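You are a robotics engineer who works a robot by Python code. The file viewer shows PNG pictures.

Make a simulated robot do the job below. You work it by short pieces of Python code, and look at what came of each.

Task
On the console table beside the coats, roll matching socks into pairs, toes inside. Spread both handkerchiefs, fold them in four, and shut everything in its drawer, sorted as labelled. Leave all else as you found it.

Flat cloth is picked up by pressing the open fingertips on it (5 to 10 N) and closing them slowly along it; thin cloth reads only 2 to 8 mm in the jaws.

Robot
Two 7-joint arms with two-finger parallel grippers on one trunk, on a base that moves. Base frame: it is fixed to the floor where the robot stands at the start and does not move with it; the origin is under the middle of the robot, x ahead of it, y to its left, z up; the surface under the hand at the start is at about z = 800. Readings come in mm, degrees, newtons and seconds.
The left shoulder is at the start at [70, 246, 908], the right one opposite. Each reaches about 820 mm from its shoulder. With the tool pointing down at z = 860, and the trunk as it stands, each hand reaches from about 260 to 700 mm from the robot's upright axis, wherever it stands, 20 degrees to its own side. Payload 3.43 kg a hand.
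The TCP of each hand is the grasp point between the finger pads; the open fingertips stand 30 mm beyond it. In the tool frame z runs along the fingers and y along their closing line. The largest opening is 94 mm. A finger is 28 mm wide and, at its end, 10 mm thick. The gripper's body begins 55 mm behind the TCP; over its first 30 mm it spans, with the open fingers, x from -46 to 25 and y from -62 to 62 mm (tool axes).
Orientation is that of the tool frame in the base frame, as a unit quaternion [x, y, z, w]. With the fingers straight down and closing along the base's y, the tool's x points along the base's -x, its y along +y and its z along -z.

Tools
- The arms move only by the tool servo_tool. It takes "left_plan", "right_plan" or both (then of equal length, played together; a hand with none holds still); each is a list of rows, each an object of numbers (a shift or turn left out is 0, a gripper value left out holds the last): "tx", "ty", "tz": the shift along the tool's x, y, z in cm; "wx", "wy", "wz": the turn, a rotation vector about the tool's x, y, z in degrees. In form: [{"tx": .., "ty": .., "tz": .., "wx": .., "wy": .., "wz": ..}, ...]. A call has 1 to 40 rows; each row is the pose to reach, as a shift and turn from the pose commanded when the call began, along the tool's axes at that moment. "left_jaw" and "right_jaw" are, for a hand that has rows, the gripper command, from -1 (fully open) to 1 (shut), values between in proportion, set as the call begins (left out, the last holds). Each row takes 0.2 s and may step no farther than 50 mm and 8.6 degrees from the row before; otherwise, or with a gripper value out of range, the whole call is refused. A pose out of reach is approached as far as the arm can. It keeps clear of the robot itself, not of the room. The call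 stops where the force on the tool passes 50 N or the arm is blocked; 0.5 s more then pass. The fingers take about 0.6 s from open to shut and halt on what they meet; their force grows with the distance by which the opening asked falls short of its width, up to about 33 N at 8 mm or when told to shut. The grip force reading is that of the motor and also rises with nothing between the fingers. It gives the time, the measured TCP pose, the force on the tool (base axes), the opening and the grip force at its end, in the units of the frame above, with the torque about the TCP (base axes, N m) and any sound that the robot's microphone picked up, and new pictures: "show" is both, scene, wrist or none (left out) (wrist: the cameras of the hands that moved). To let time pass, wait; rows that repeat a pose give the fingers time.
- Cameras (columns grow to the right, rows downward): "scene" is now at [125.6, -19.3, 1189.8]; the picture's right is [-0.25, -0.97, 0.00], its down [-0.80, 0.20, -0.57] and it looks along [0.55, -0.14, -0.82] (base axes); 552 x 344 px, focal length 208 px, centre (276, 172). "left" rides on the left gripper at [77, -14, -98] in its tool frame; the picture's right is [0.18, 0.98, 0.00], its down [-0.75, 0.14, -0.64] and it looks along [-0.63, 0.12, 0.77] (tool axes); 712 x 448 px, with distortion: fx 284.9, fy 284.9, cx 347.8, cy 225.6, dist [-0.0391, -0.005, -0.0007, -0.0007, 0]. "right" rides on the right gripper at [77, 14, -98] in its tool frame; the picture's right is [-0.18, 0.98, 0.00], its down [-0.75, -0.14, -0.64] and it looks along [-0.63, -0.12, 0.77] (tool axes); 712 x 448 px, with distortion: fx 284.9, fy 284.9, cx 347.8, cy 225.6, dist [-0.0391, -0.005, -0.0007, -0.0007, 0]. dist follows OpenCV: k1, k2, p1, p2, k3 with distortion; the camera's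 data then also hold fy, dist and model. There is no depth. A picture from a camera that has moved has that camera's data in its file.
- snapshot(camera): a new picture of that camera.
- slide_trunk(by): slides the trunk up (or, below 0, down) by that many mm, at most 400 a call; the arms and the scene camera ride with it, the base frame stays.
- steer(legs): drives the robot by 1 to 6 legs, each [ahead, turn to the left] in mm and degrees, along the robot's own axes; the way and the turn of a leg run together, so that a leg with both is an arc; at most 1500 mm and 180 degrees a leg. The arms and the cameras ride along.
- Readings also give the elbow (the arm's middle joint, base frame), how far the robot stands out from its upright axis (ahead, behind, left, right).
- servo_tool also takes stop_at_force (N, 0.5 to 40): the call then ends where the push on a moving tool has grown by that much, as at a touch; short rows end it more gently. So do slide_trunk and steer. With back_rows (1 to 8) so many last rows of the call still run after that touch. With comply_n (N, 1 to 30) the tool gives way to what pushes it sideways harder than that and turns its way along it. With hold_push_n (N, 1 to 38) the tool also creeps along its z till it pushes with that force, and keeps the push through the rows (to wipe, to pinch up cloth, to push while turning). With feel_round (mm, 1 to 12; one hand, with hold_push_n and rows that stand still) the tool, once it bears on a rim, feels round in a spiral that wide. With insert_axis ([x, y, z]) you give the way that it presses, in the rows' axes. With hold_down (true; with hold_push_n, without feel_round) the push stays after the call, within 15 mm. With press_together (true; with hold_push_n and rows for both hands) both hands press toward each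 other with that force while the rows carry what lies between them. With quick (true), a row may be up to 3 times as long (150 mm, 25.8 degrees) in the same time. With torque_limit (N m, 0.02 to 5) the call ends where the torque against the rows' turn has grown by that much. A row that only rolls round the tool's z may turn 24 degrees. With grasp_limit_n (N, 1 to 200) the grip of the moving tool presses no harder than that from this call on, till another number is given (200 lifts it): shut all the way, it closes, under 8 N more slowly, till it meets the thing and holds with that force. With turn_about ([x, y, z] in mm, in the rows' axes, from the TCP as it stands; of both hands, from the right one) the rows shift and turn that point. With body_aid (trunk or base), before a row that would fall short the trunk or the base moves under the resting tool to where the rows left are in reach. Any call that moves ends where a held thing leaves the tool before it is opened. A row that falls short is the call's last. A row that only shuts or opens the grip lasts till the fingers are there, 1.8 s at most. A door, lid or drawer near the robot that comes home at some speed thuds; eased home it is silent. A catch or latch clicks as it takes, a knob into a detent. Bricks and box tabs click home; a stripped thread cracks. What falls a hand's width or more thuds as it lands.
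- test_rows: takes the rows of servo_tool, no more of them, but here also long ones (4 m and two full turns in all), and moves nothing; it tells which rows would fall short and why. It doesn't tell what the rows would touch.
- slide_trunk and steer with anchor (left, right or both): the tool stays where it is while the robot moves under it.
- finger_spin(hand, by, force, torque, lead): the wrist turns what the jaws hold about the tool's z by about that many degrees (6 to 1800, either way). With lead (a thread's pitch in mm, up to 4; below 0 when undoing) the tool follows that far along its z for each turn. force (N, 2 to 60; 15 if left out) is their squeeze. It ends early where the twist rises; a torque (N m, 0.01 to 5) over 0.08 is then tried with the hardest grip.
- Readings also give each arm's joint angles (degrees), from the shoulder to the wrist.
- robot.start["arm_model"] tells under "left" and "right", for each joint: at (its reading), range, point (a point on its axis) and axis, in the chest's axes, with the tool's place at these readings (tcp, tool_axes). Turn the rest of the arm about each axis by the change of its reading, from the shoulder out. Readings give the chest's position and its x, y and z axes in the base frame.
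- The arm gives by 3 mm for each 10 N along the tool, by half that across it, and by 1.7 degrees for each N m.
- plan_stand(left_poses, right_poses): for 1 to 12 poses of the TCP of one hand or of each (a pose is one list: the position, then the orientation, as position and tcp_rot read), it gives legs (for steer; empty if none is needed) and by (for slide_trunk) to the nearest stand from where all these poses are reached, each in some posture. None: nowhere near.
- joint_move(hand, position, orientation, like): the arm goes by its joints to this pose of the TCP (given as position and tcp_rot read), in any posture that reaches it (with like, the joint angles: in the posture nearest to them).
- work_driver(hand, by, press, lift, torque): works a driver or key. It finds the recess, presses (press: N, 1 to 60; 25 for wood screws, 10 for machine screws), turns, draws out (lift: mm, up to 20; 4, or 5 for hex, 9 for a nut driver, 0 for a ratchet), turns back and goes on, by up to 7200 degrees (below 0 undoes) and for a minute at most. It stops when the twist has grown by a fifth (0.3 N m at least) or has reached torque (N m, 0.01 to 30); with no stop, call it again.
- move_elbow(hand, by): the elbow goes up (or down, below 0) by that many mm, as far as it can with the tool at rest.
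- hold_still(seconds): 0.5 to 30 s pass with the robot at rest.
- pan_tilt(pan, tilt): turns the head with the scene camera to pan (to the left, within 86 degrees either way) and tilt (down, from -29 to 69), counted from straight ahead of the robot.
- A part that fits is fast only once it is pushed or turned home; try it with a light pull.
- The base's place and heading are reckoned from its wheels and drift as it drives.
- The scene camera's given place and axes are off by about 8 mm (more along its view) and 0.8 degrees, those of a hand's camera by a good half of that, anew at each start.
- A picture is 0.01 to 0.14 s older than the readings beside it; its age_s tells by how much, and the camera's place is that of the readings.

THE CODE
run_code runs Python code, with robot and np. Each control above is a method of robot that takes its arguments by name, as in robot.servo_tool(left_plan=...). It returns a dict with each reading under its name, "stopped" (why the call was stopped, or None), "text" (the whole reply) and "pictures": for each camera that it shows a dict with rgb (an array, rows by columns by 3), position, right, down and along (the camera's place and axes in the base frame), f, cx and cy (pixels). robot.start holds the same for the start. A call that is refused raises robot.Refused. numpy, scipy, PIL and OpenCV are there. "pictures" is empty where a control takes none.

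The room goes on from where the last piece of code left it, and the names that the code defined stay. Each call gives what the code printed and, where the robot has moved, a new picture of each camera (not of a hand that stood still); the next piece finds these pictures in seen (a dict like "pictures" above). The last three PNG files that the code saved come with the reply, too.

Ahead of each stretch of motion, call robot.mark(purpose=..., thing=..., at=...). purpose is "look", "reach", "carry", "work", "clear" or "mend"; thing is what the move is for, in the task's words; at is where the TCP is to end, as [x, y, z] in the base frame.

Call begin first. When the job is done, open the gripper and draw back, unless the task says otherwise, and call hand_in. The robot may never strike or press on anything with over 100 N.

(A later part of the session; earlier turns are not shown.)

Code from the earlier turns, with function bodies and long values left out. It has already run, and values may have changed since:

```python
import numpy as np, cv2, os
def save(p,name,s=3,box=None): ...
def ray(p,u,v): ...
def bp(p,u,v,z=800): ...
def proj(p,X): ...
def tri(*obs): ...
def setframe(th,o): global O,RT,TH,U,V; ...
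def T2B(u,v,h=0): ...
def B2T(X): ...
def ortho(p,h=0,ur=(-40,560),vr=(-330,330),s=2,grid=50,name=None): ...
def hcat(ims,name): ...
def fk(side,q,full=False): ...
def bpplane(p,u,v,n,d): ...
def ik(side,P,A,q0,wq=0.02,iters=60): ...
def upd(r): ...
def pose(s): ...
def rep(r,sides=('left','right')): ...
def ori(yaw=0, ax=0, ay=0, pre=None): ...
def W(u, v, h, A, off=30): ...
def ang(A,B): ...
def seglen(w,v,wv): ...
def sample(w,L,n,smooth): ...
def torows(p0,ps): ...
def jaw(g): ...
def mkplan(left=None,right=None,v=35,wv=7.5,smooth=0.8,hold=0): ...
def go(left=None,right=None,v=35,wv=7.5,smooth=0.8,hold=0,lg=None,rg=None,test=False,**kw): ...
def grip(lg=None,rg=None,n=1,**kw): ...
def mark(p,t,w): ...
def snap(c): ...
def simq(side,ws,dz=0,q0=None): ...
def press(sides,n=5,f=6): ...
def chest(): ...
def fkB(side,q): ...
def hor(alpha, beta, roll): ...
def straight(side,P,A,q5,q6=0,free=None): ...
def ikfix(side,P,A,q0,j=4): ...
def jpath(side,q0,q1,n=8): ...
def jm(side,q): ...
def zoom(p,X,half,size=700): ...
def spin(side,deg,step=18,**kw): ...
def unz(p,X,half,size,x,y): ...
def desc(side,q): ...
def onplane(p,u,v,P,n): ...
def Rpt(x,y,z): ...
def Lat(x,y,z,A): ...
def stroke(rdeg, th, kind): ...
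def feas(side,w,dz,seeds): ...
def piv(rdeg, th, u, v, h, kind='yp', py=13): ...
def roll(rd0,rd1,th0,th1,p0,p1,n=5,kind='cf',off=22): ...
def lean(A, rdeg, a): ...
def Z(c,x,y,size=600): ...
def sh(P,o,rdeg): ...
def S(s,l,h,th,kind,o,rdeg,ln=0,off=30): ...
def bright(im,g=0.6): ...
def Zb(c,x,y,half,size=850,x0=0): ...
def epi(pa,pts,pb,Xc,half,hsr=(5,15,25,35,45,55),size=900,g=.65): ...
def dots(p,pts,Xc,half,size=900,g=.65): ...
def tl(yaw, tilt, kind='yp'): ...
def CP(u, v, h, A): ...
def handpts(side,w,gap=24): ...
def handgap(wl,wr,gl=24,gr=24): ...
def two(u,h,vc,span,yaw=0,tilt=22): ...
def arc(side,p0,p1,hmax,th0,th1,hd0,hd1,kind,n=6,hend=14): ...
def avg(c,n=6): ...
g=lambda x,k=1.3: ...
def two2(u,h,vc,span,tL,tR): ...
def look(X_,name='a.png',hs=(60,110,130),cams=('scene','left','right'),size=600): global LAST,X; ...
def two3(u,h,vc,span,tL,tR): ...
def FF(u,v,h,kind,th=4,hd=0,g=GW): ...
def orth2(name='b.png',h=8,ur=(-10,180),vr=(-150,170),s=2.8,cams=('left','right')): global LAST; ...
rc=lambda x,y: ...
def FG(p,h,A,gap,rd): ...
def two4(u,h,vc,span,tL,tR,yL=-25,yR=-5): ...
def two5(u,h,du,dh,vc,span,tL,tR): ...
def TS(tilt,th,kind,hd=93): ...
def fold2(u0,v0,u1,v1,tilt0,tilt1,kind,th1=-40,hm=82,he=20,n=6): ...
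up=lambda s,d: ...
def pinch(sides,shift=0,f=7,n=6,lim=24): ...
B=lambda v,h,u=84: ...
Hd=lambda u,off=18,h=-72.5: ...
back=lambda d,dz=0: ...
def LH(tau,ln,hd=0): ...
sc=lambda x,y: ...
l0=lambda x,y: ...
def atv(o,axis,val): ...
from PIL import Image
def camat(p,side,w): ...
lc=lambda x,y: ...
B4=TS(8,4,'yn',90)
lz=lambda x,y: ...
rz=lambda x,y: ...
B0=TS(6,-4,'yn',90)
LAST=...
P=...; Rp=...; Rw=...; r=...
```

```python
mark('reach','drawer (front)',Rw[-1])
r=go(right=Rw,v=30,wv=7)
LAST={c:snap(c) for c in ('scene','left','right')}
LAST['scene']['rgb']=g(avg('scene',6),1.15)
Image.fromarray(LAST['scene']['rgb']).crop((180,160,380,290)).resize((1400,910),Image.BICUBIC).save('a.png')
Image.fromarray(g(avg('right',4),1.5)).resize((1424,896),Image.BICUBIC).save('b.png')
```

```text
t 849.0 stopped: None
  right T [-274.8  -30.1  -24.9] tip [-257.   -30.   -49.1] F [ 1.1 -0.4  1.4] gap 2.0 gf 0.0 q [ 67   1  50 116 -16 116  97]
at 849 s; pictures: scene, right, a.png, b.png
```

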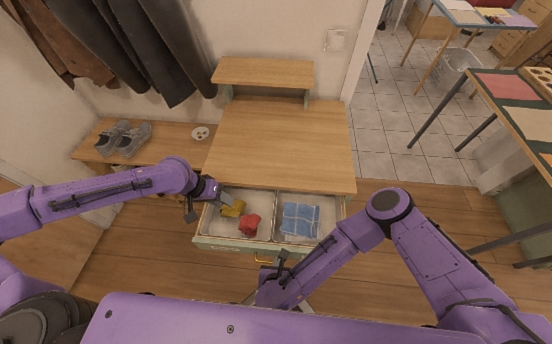

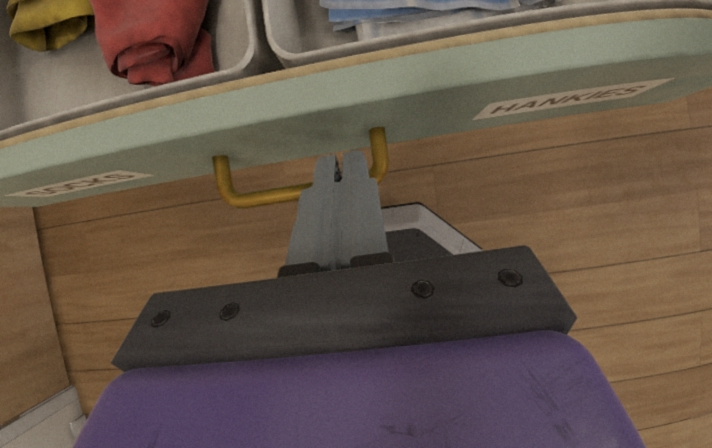

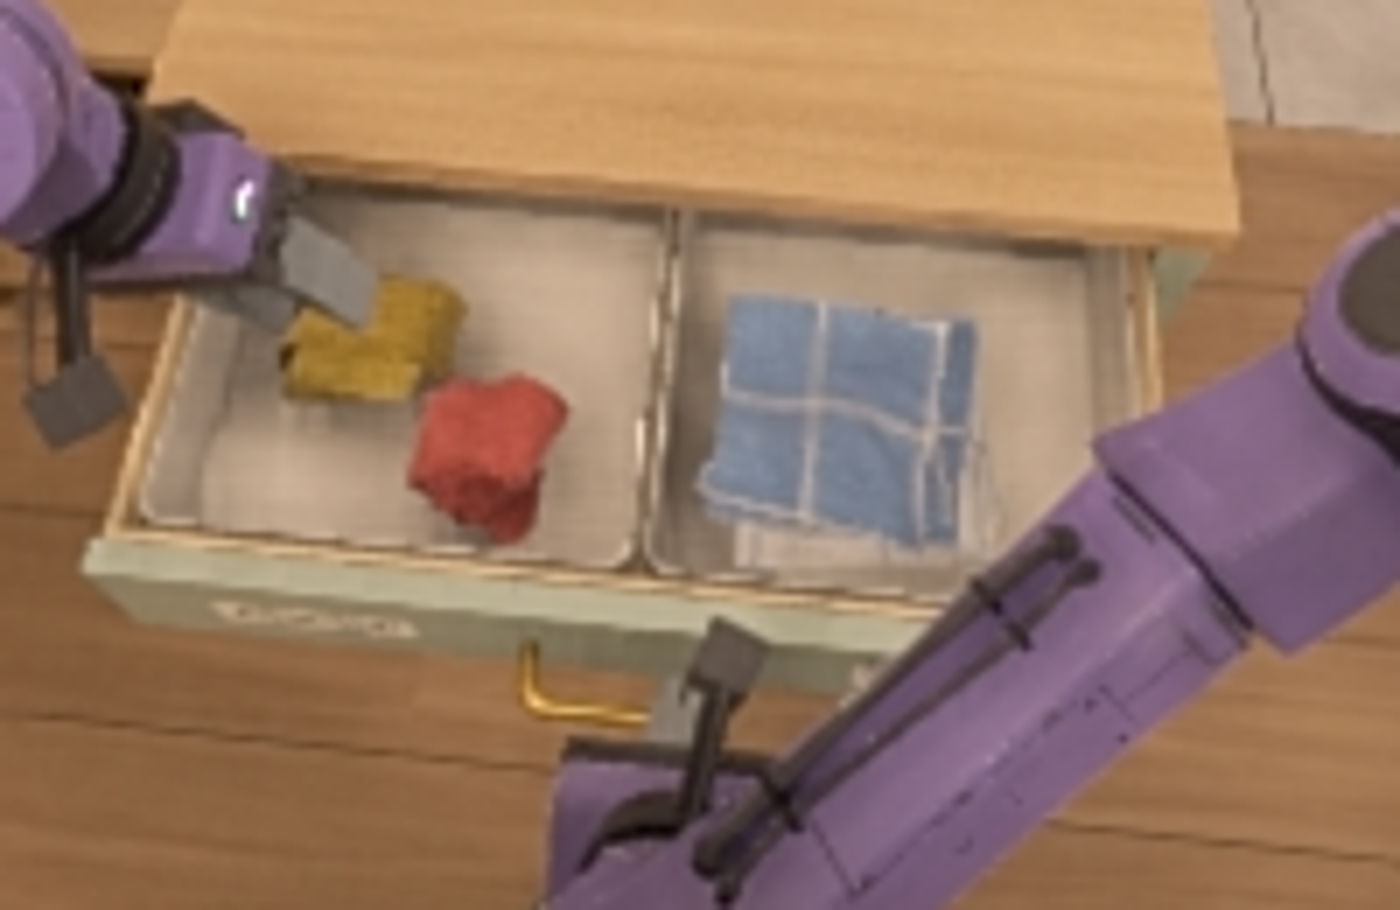

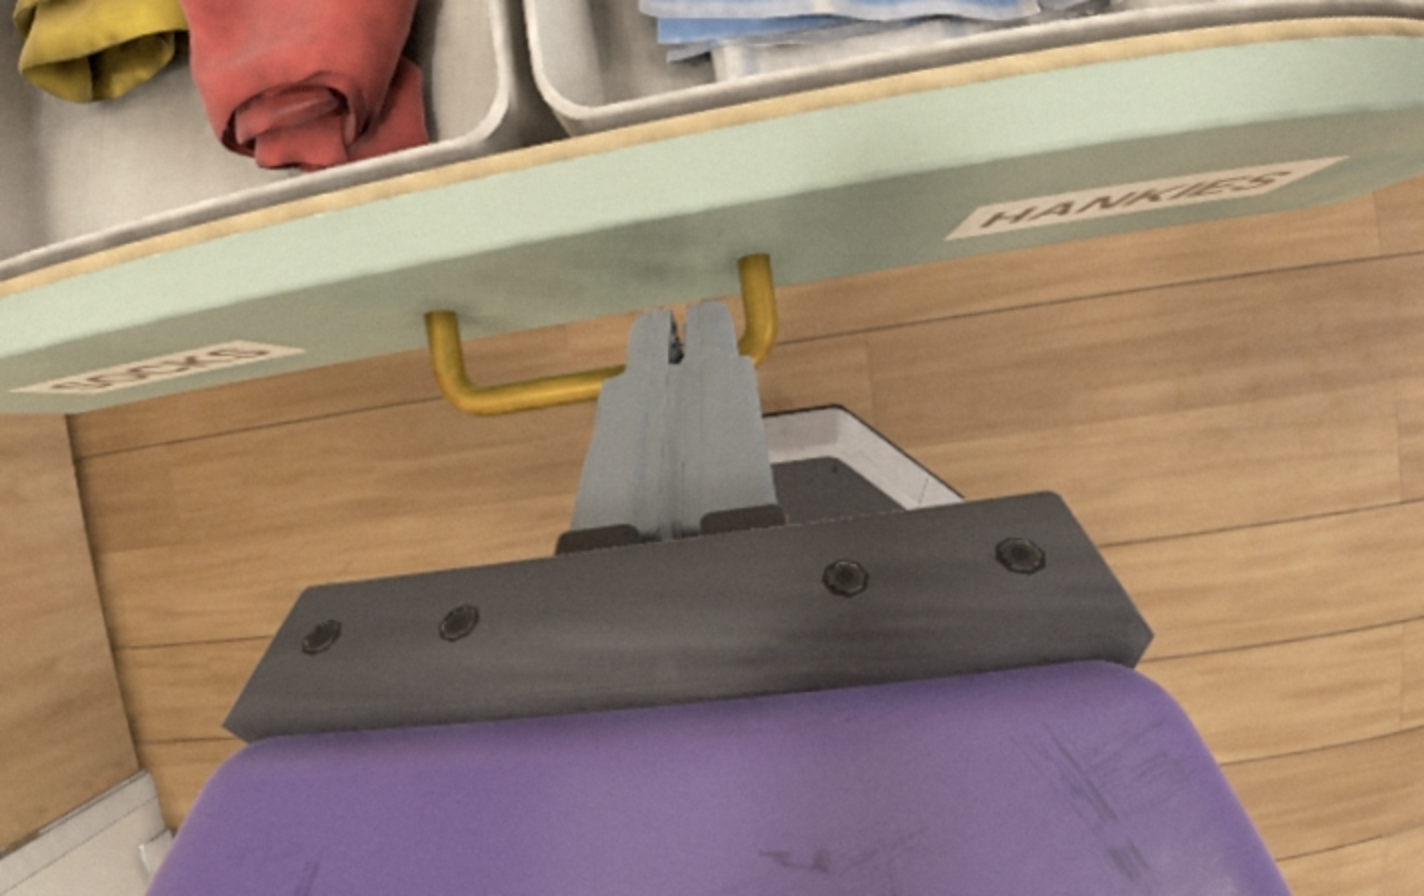

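```python
im=g(avg('right',12),1.7)
Image.fromarray(im).crop((0,0,230,100)).resize((1840,800),Image.BICUBIC).save('a.png')
im=g(avg('left',12),1.7)
Image.fromarray(im).crop((360,90,490,200)).resize((1170,990),Image.BICUBIC).save('b.png')
```

```text
at 849 s; pictures: a.png, b.png
```

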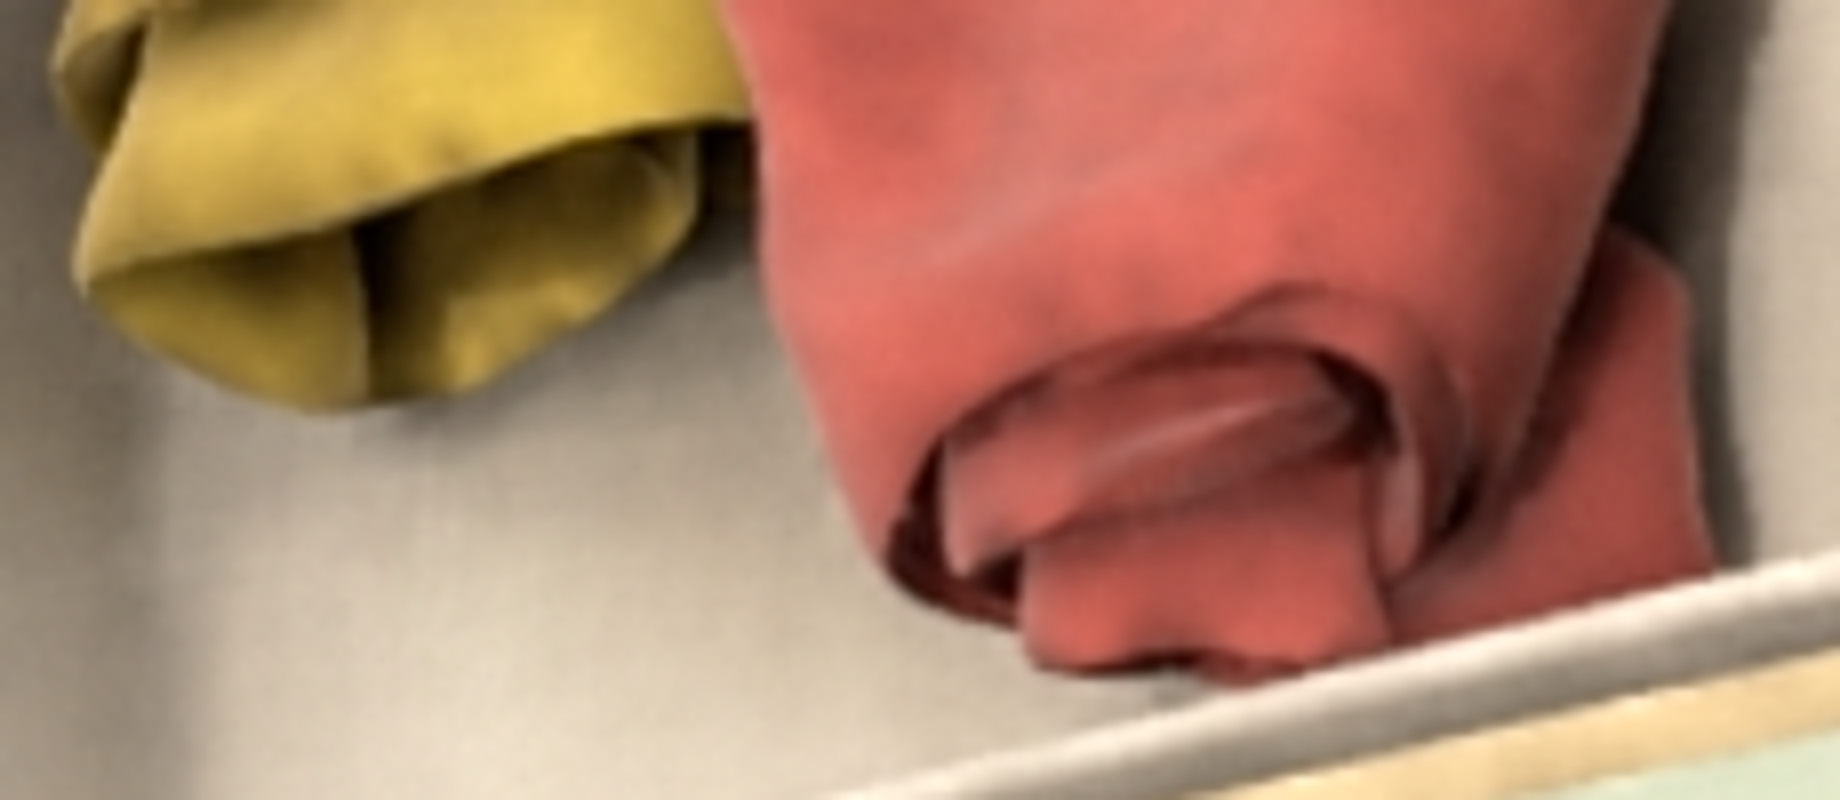

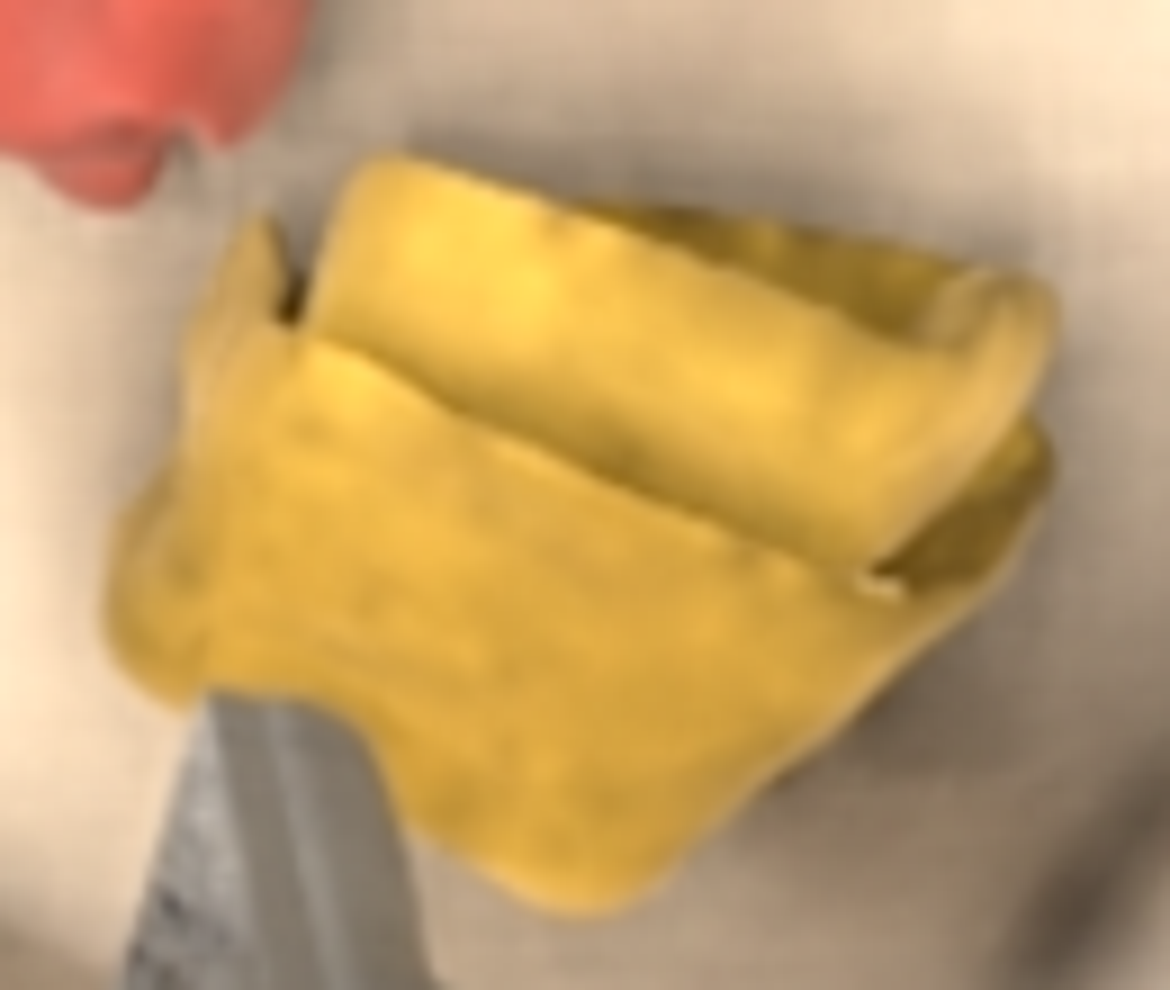

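```python
p0=robot.start['pictures']['scene']
Image.fromarray(g(np.array(p0['rgb']),1.15)).resize((1656,1032),Image.BICUBIC).save('a.png')
```

```text
at 849 s; pictures: a.png
```

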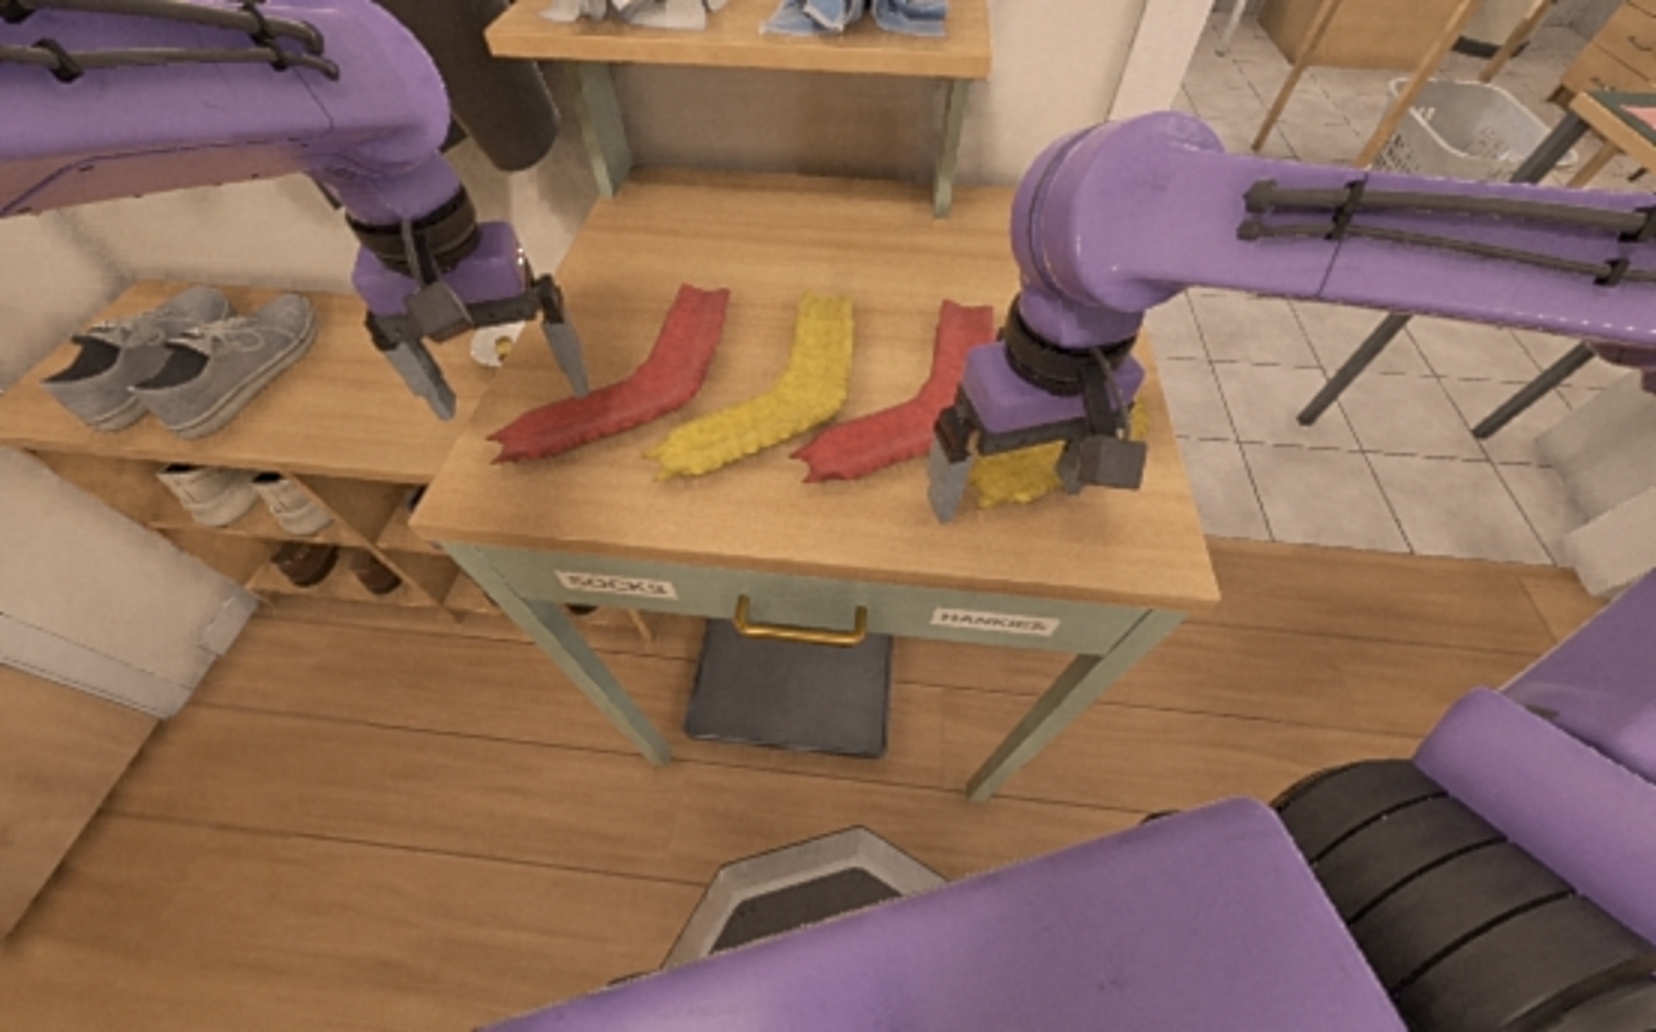

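```python
mark('work','drawer (shut it)',P(-7,-49,38))
us=[-251,-244,-237,-229,-219,-206,-190,-172,-154,-136,-118,-100,-84,-70,-58,-48,-40]
rows=[P(u_,-49,36+2*(u_+257)/217) for u_ in us]
r=rep(robot.servo_tool(right_plan=torows(pose('right'),rows)),['right'])
print([l for l in r['text'].split('\n') if 'sound' in l.lower()])
if not r['stopped']:
    r=go(right=[P(3,-49,38)],v=5,stop_at_force=7)
    print([l for l in r['text'].split('\n') if 'sound' in l.lower()])
LAST={c:snap(c) for c in ('scene','left','right')}
Image.fromarray(g(avg('scene',6),1.15)).crop((180,140,380,270)).resize((1400,910),Image.BICUBIC).save('a.png')
```

```text
t 852.8 stopped: None
  right T [-59.  -30.5 -26. ] tip [-40.7 -30.6 -49.8] F [-2.2 -0.5  0.9] gap 2.2 gf 0.2 q [69 12 65 93  2 83 83]
[]
t 855.4 stopped: stopped in row 10 (right hand): the force on the tool changed by as much as was asked; the commanded pose now lies on the row's line, as far along as the tool got
  right T [-28.7 -30.1 -25.8] tip [-10.2 -30.2 -49.4] F [-0.7  0.2  0.9] gap 2.0 gf 0.0 q [69 11 67 87  4 79 81]
    right off by 13.2 mm 0.2 deg
[]
at 855 s; pictures: scene, right, a.png
```

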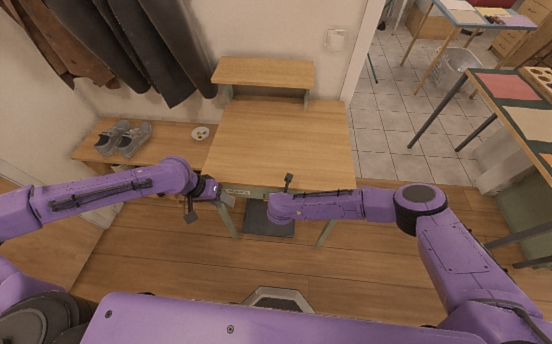

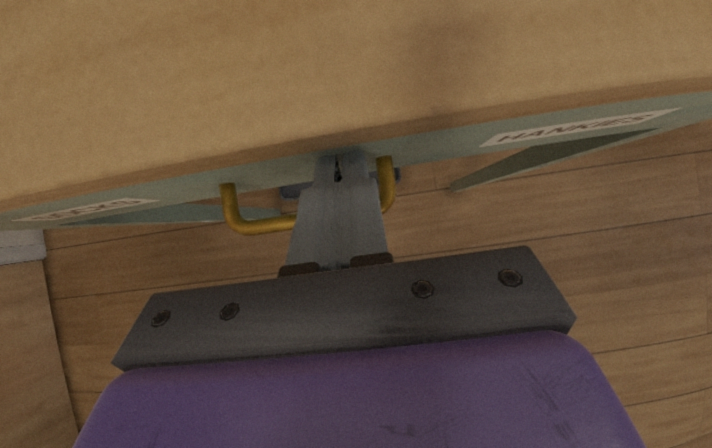

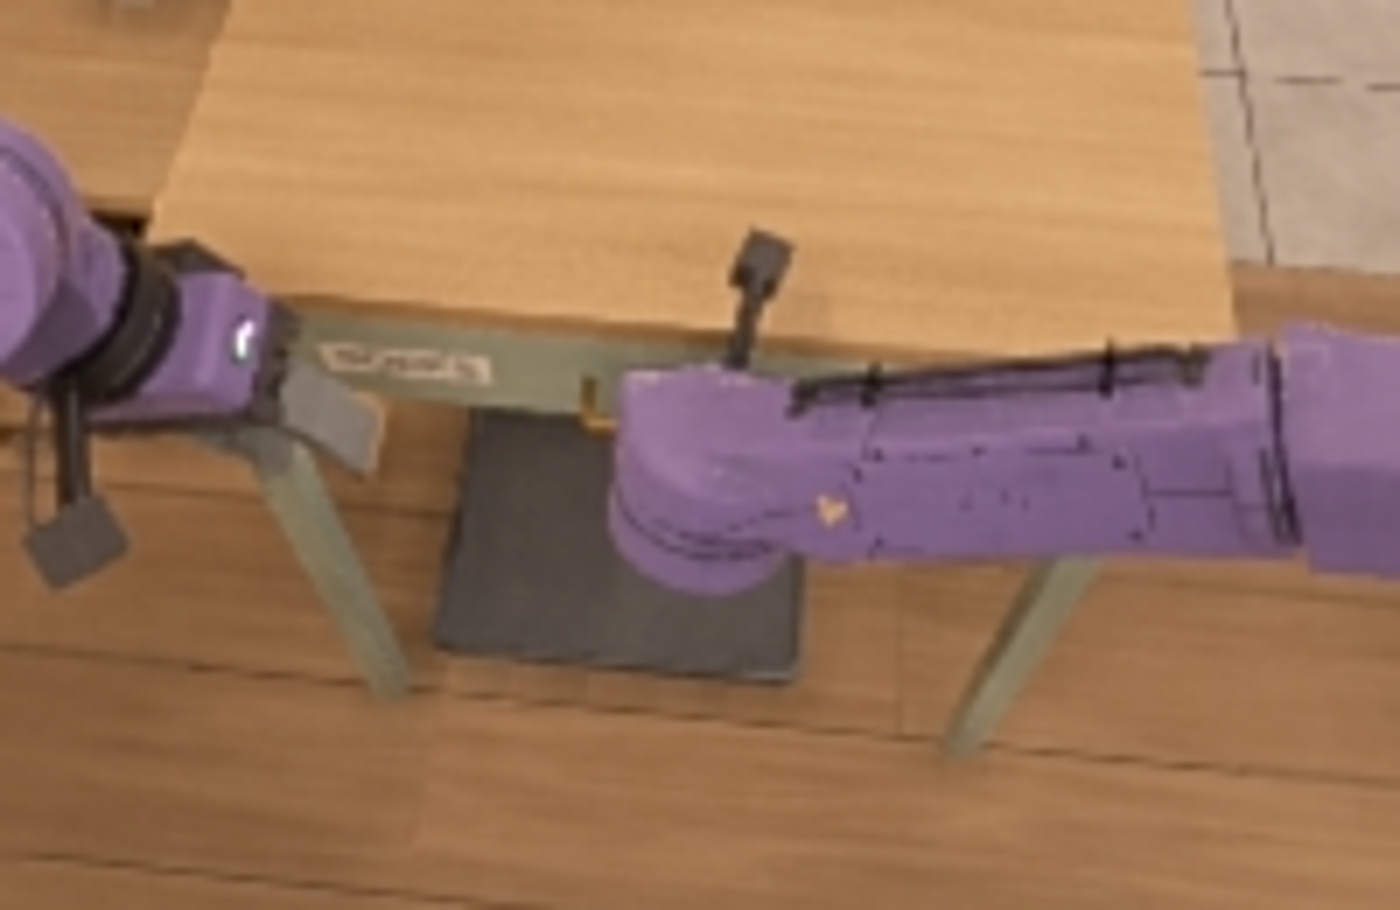

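```python
pr=LAST['right']
print('bar',[atv((pr,*p),2,-73) for p in [(255,228),(285,222)]],'post roots',[atv((pr,*p),2,-73) for p in [(227,184),(385,157)]])
pro=camat(pr,'right',W(-257,-30,-49.1,TS(36,0,'yn',90)))
print('open: bar',[atv((pro,*p),2,-73.5) for p in [(250,200),(295,191)]],'post roots',[atv((pro,*p),2,-73.5) for p in [(220,157),(377,128)]])
Image.fromarray(g(avg('left',6),1.6)).resize((1424,896),Image.BICUBIC).save('b.png')
```

```text
bar [array([-24. ,  34.9, -73. ]), array([-23.1,  14.8, -73. ])] post roots [array([  6.4,  49. , -73. ]), array([  6.1, -51.8, -73. ])]
open: bar [array([-253.9,   35.9,  -73.5]), array([-252.8,    6. ,  -73.5])] post roots [array([-223.9,   51.2,  -73.5]), array([-223.8,  -49.3,  -73.5])]
at 855 s; pictures: b.png
```

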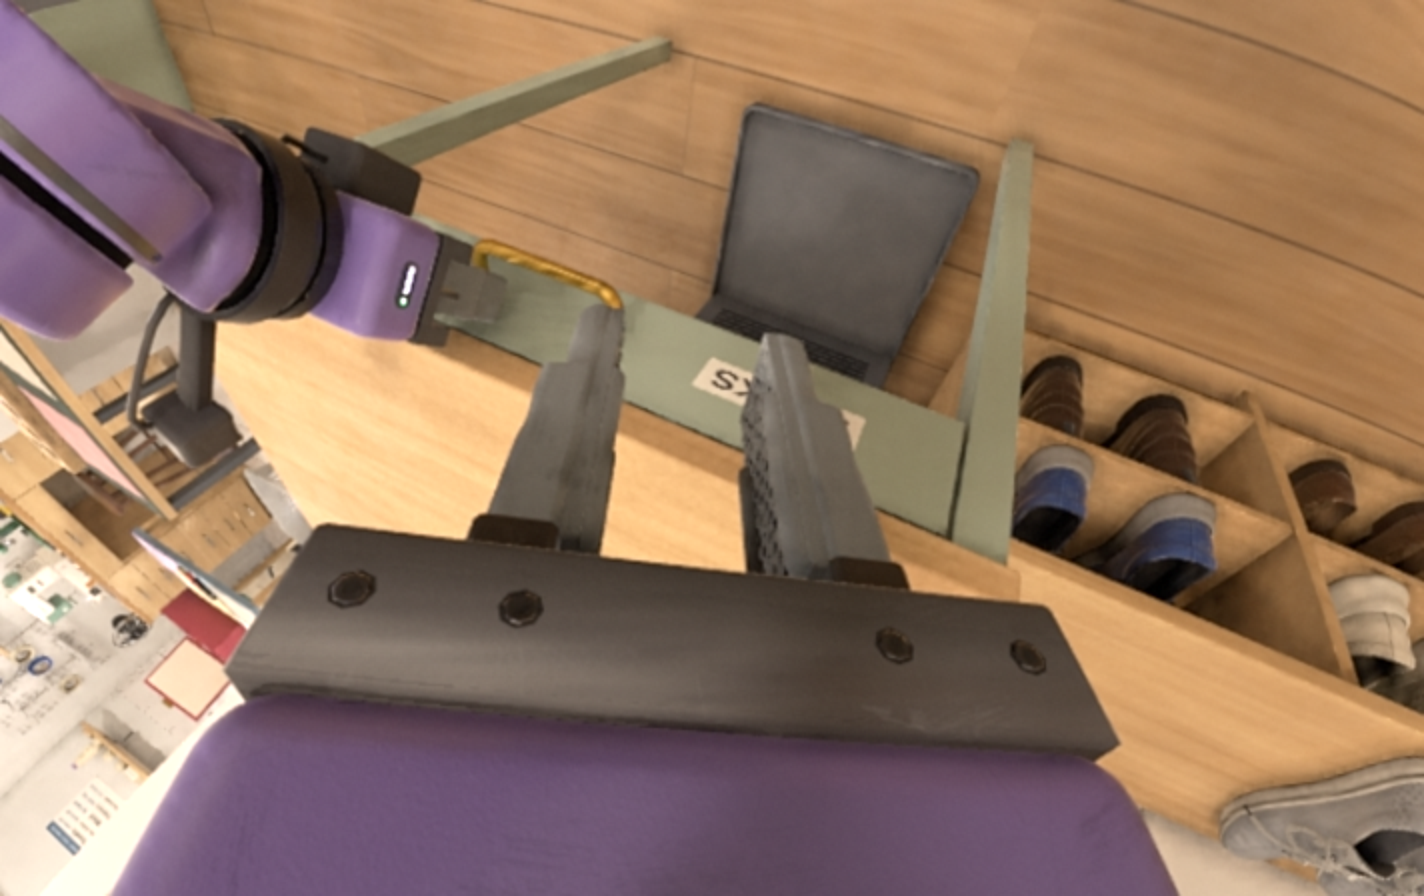

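```python
Rw=[P(-50,-15,36),W(-135,-170,70,TS(20,-8,'yn',90))]
Lw=[W(-130,160,78,TS(9,22,'yp',90)),W(-150,180,90,TS(10,18,'yp',90))]
r=go(left=Lw,right=Rw,test=True)
if 'every row' in r['text']:
    mark('clear','drawer (shut)',Rw[-1])
    go(left=Lw,right=Rw,v=30,wv=7,lg=94,rg=94,grasp_limit_n=200)
    Image.fromarray(g(avg('scene',6),1.15)).resize((1656,1032),Image.BICUBIC).save('a.png')
```

```text
9 rows: every row is in reach
t 857.9 stopped: None
  left T [-155.1  189.1  118.1] tip [-150.3  179.8   90. ] F [ 0.5 -0.4 -0.2] gap 93.8 gf 0.1 q [ 86  85  74 136 -84 -66  68]
  right T [-145.  -174.3   97.1] tip [-134.7 -170.1   69.2] F [-0.3  0.1  1.1] gap 93.8 gf 0.1 q [ 86  55  69 135  28  77  67]
at 858 s; pictures: scene, right, left, a.png
```

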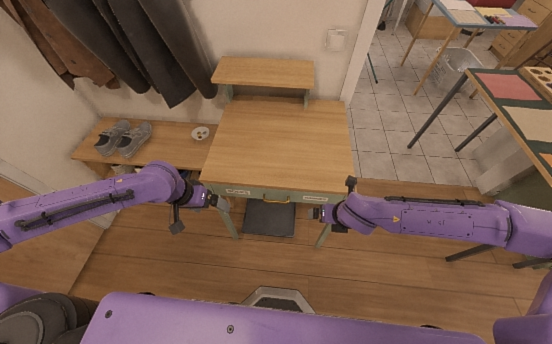

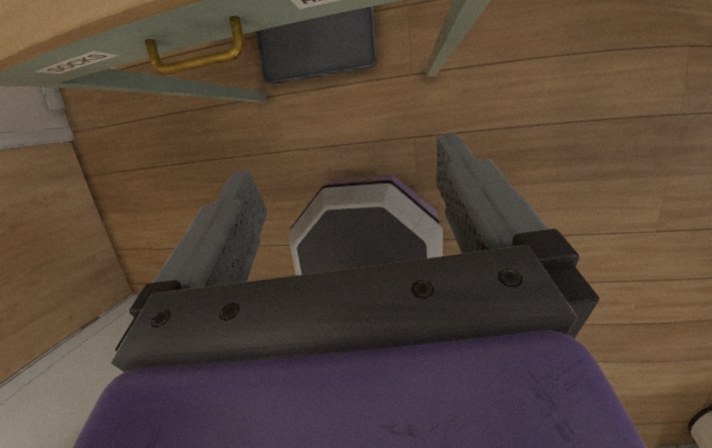

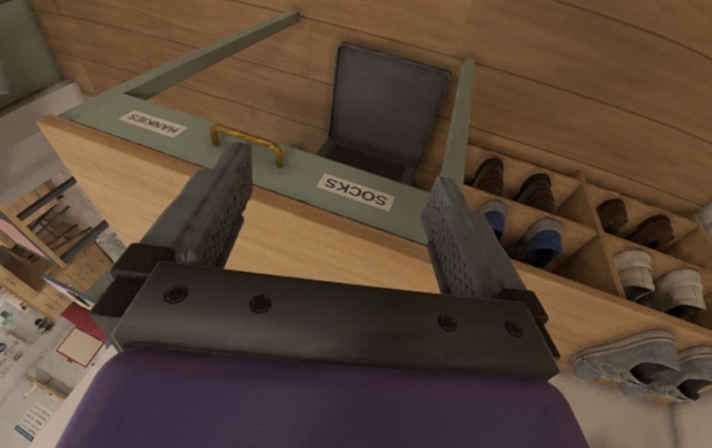

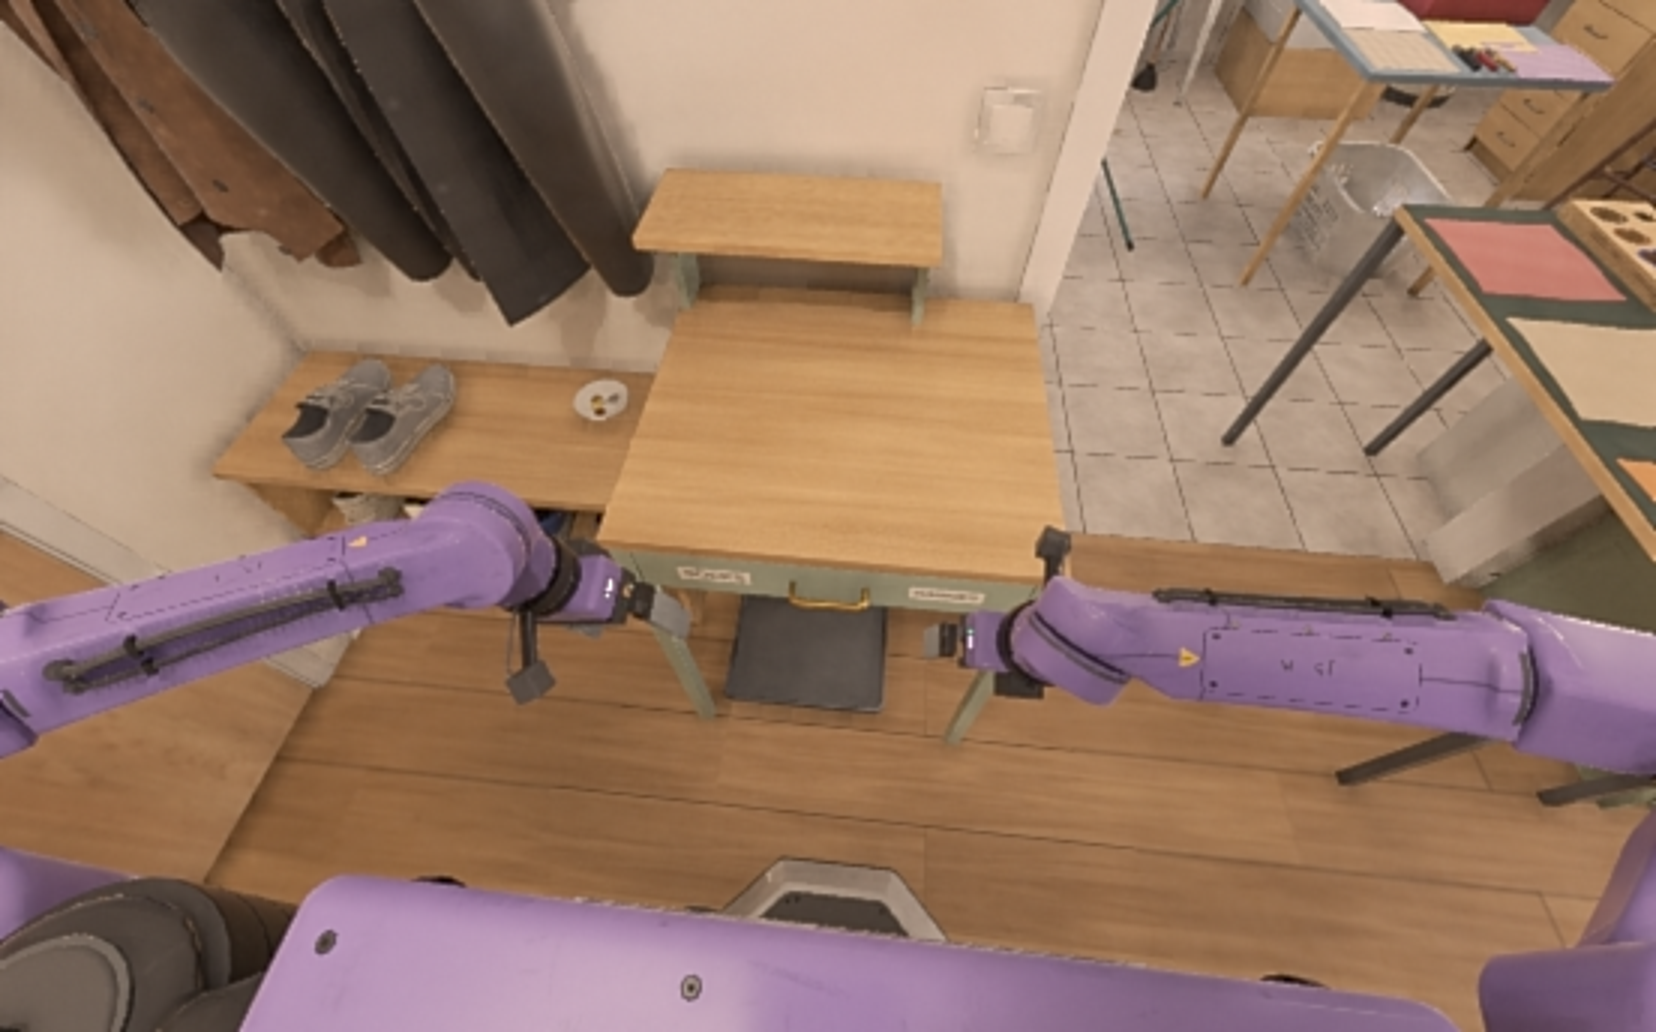

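Request:
hand_in()

```text
Handed in.
```

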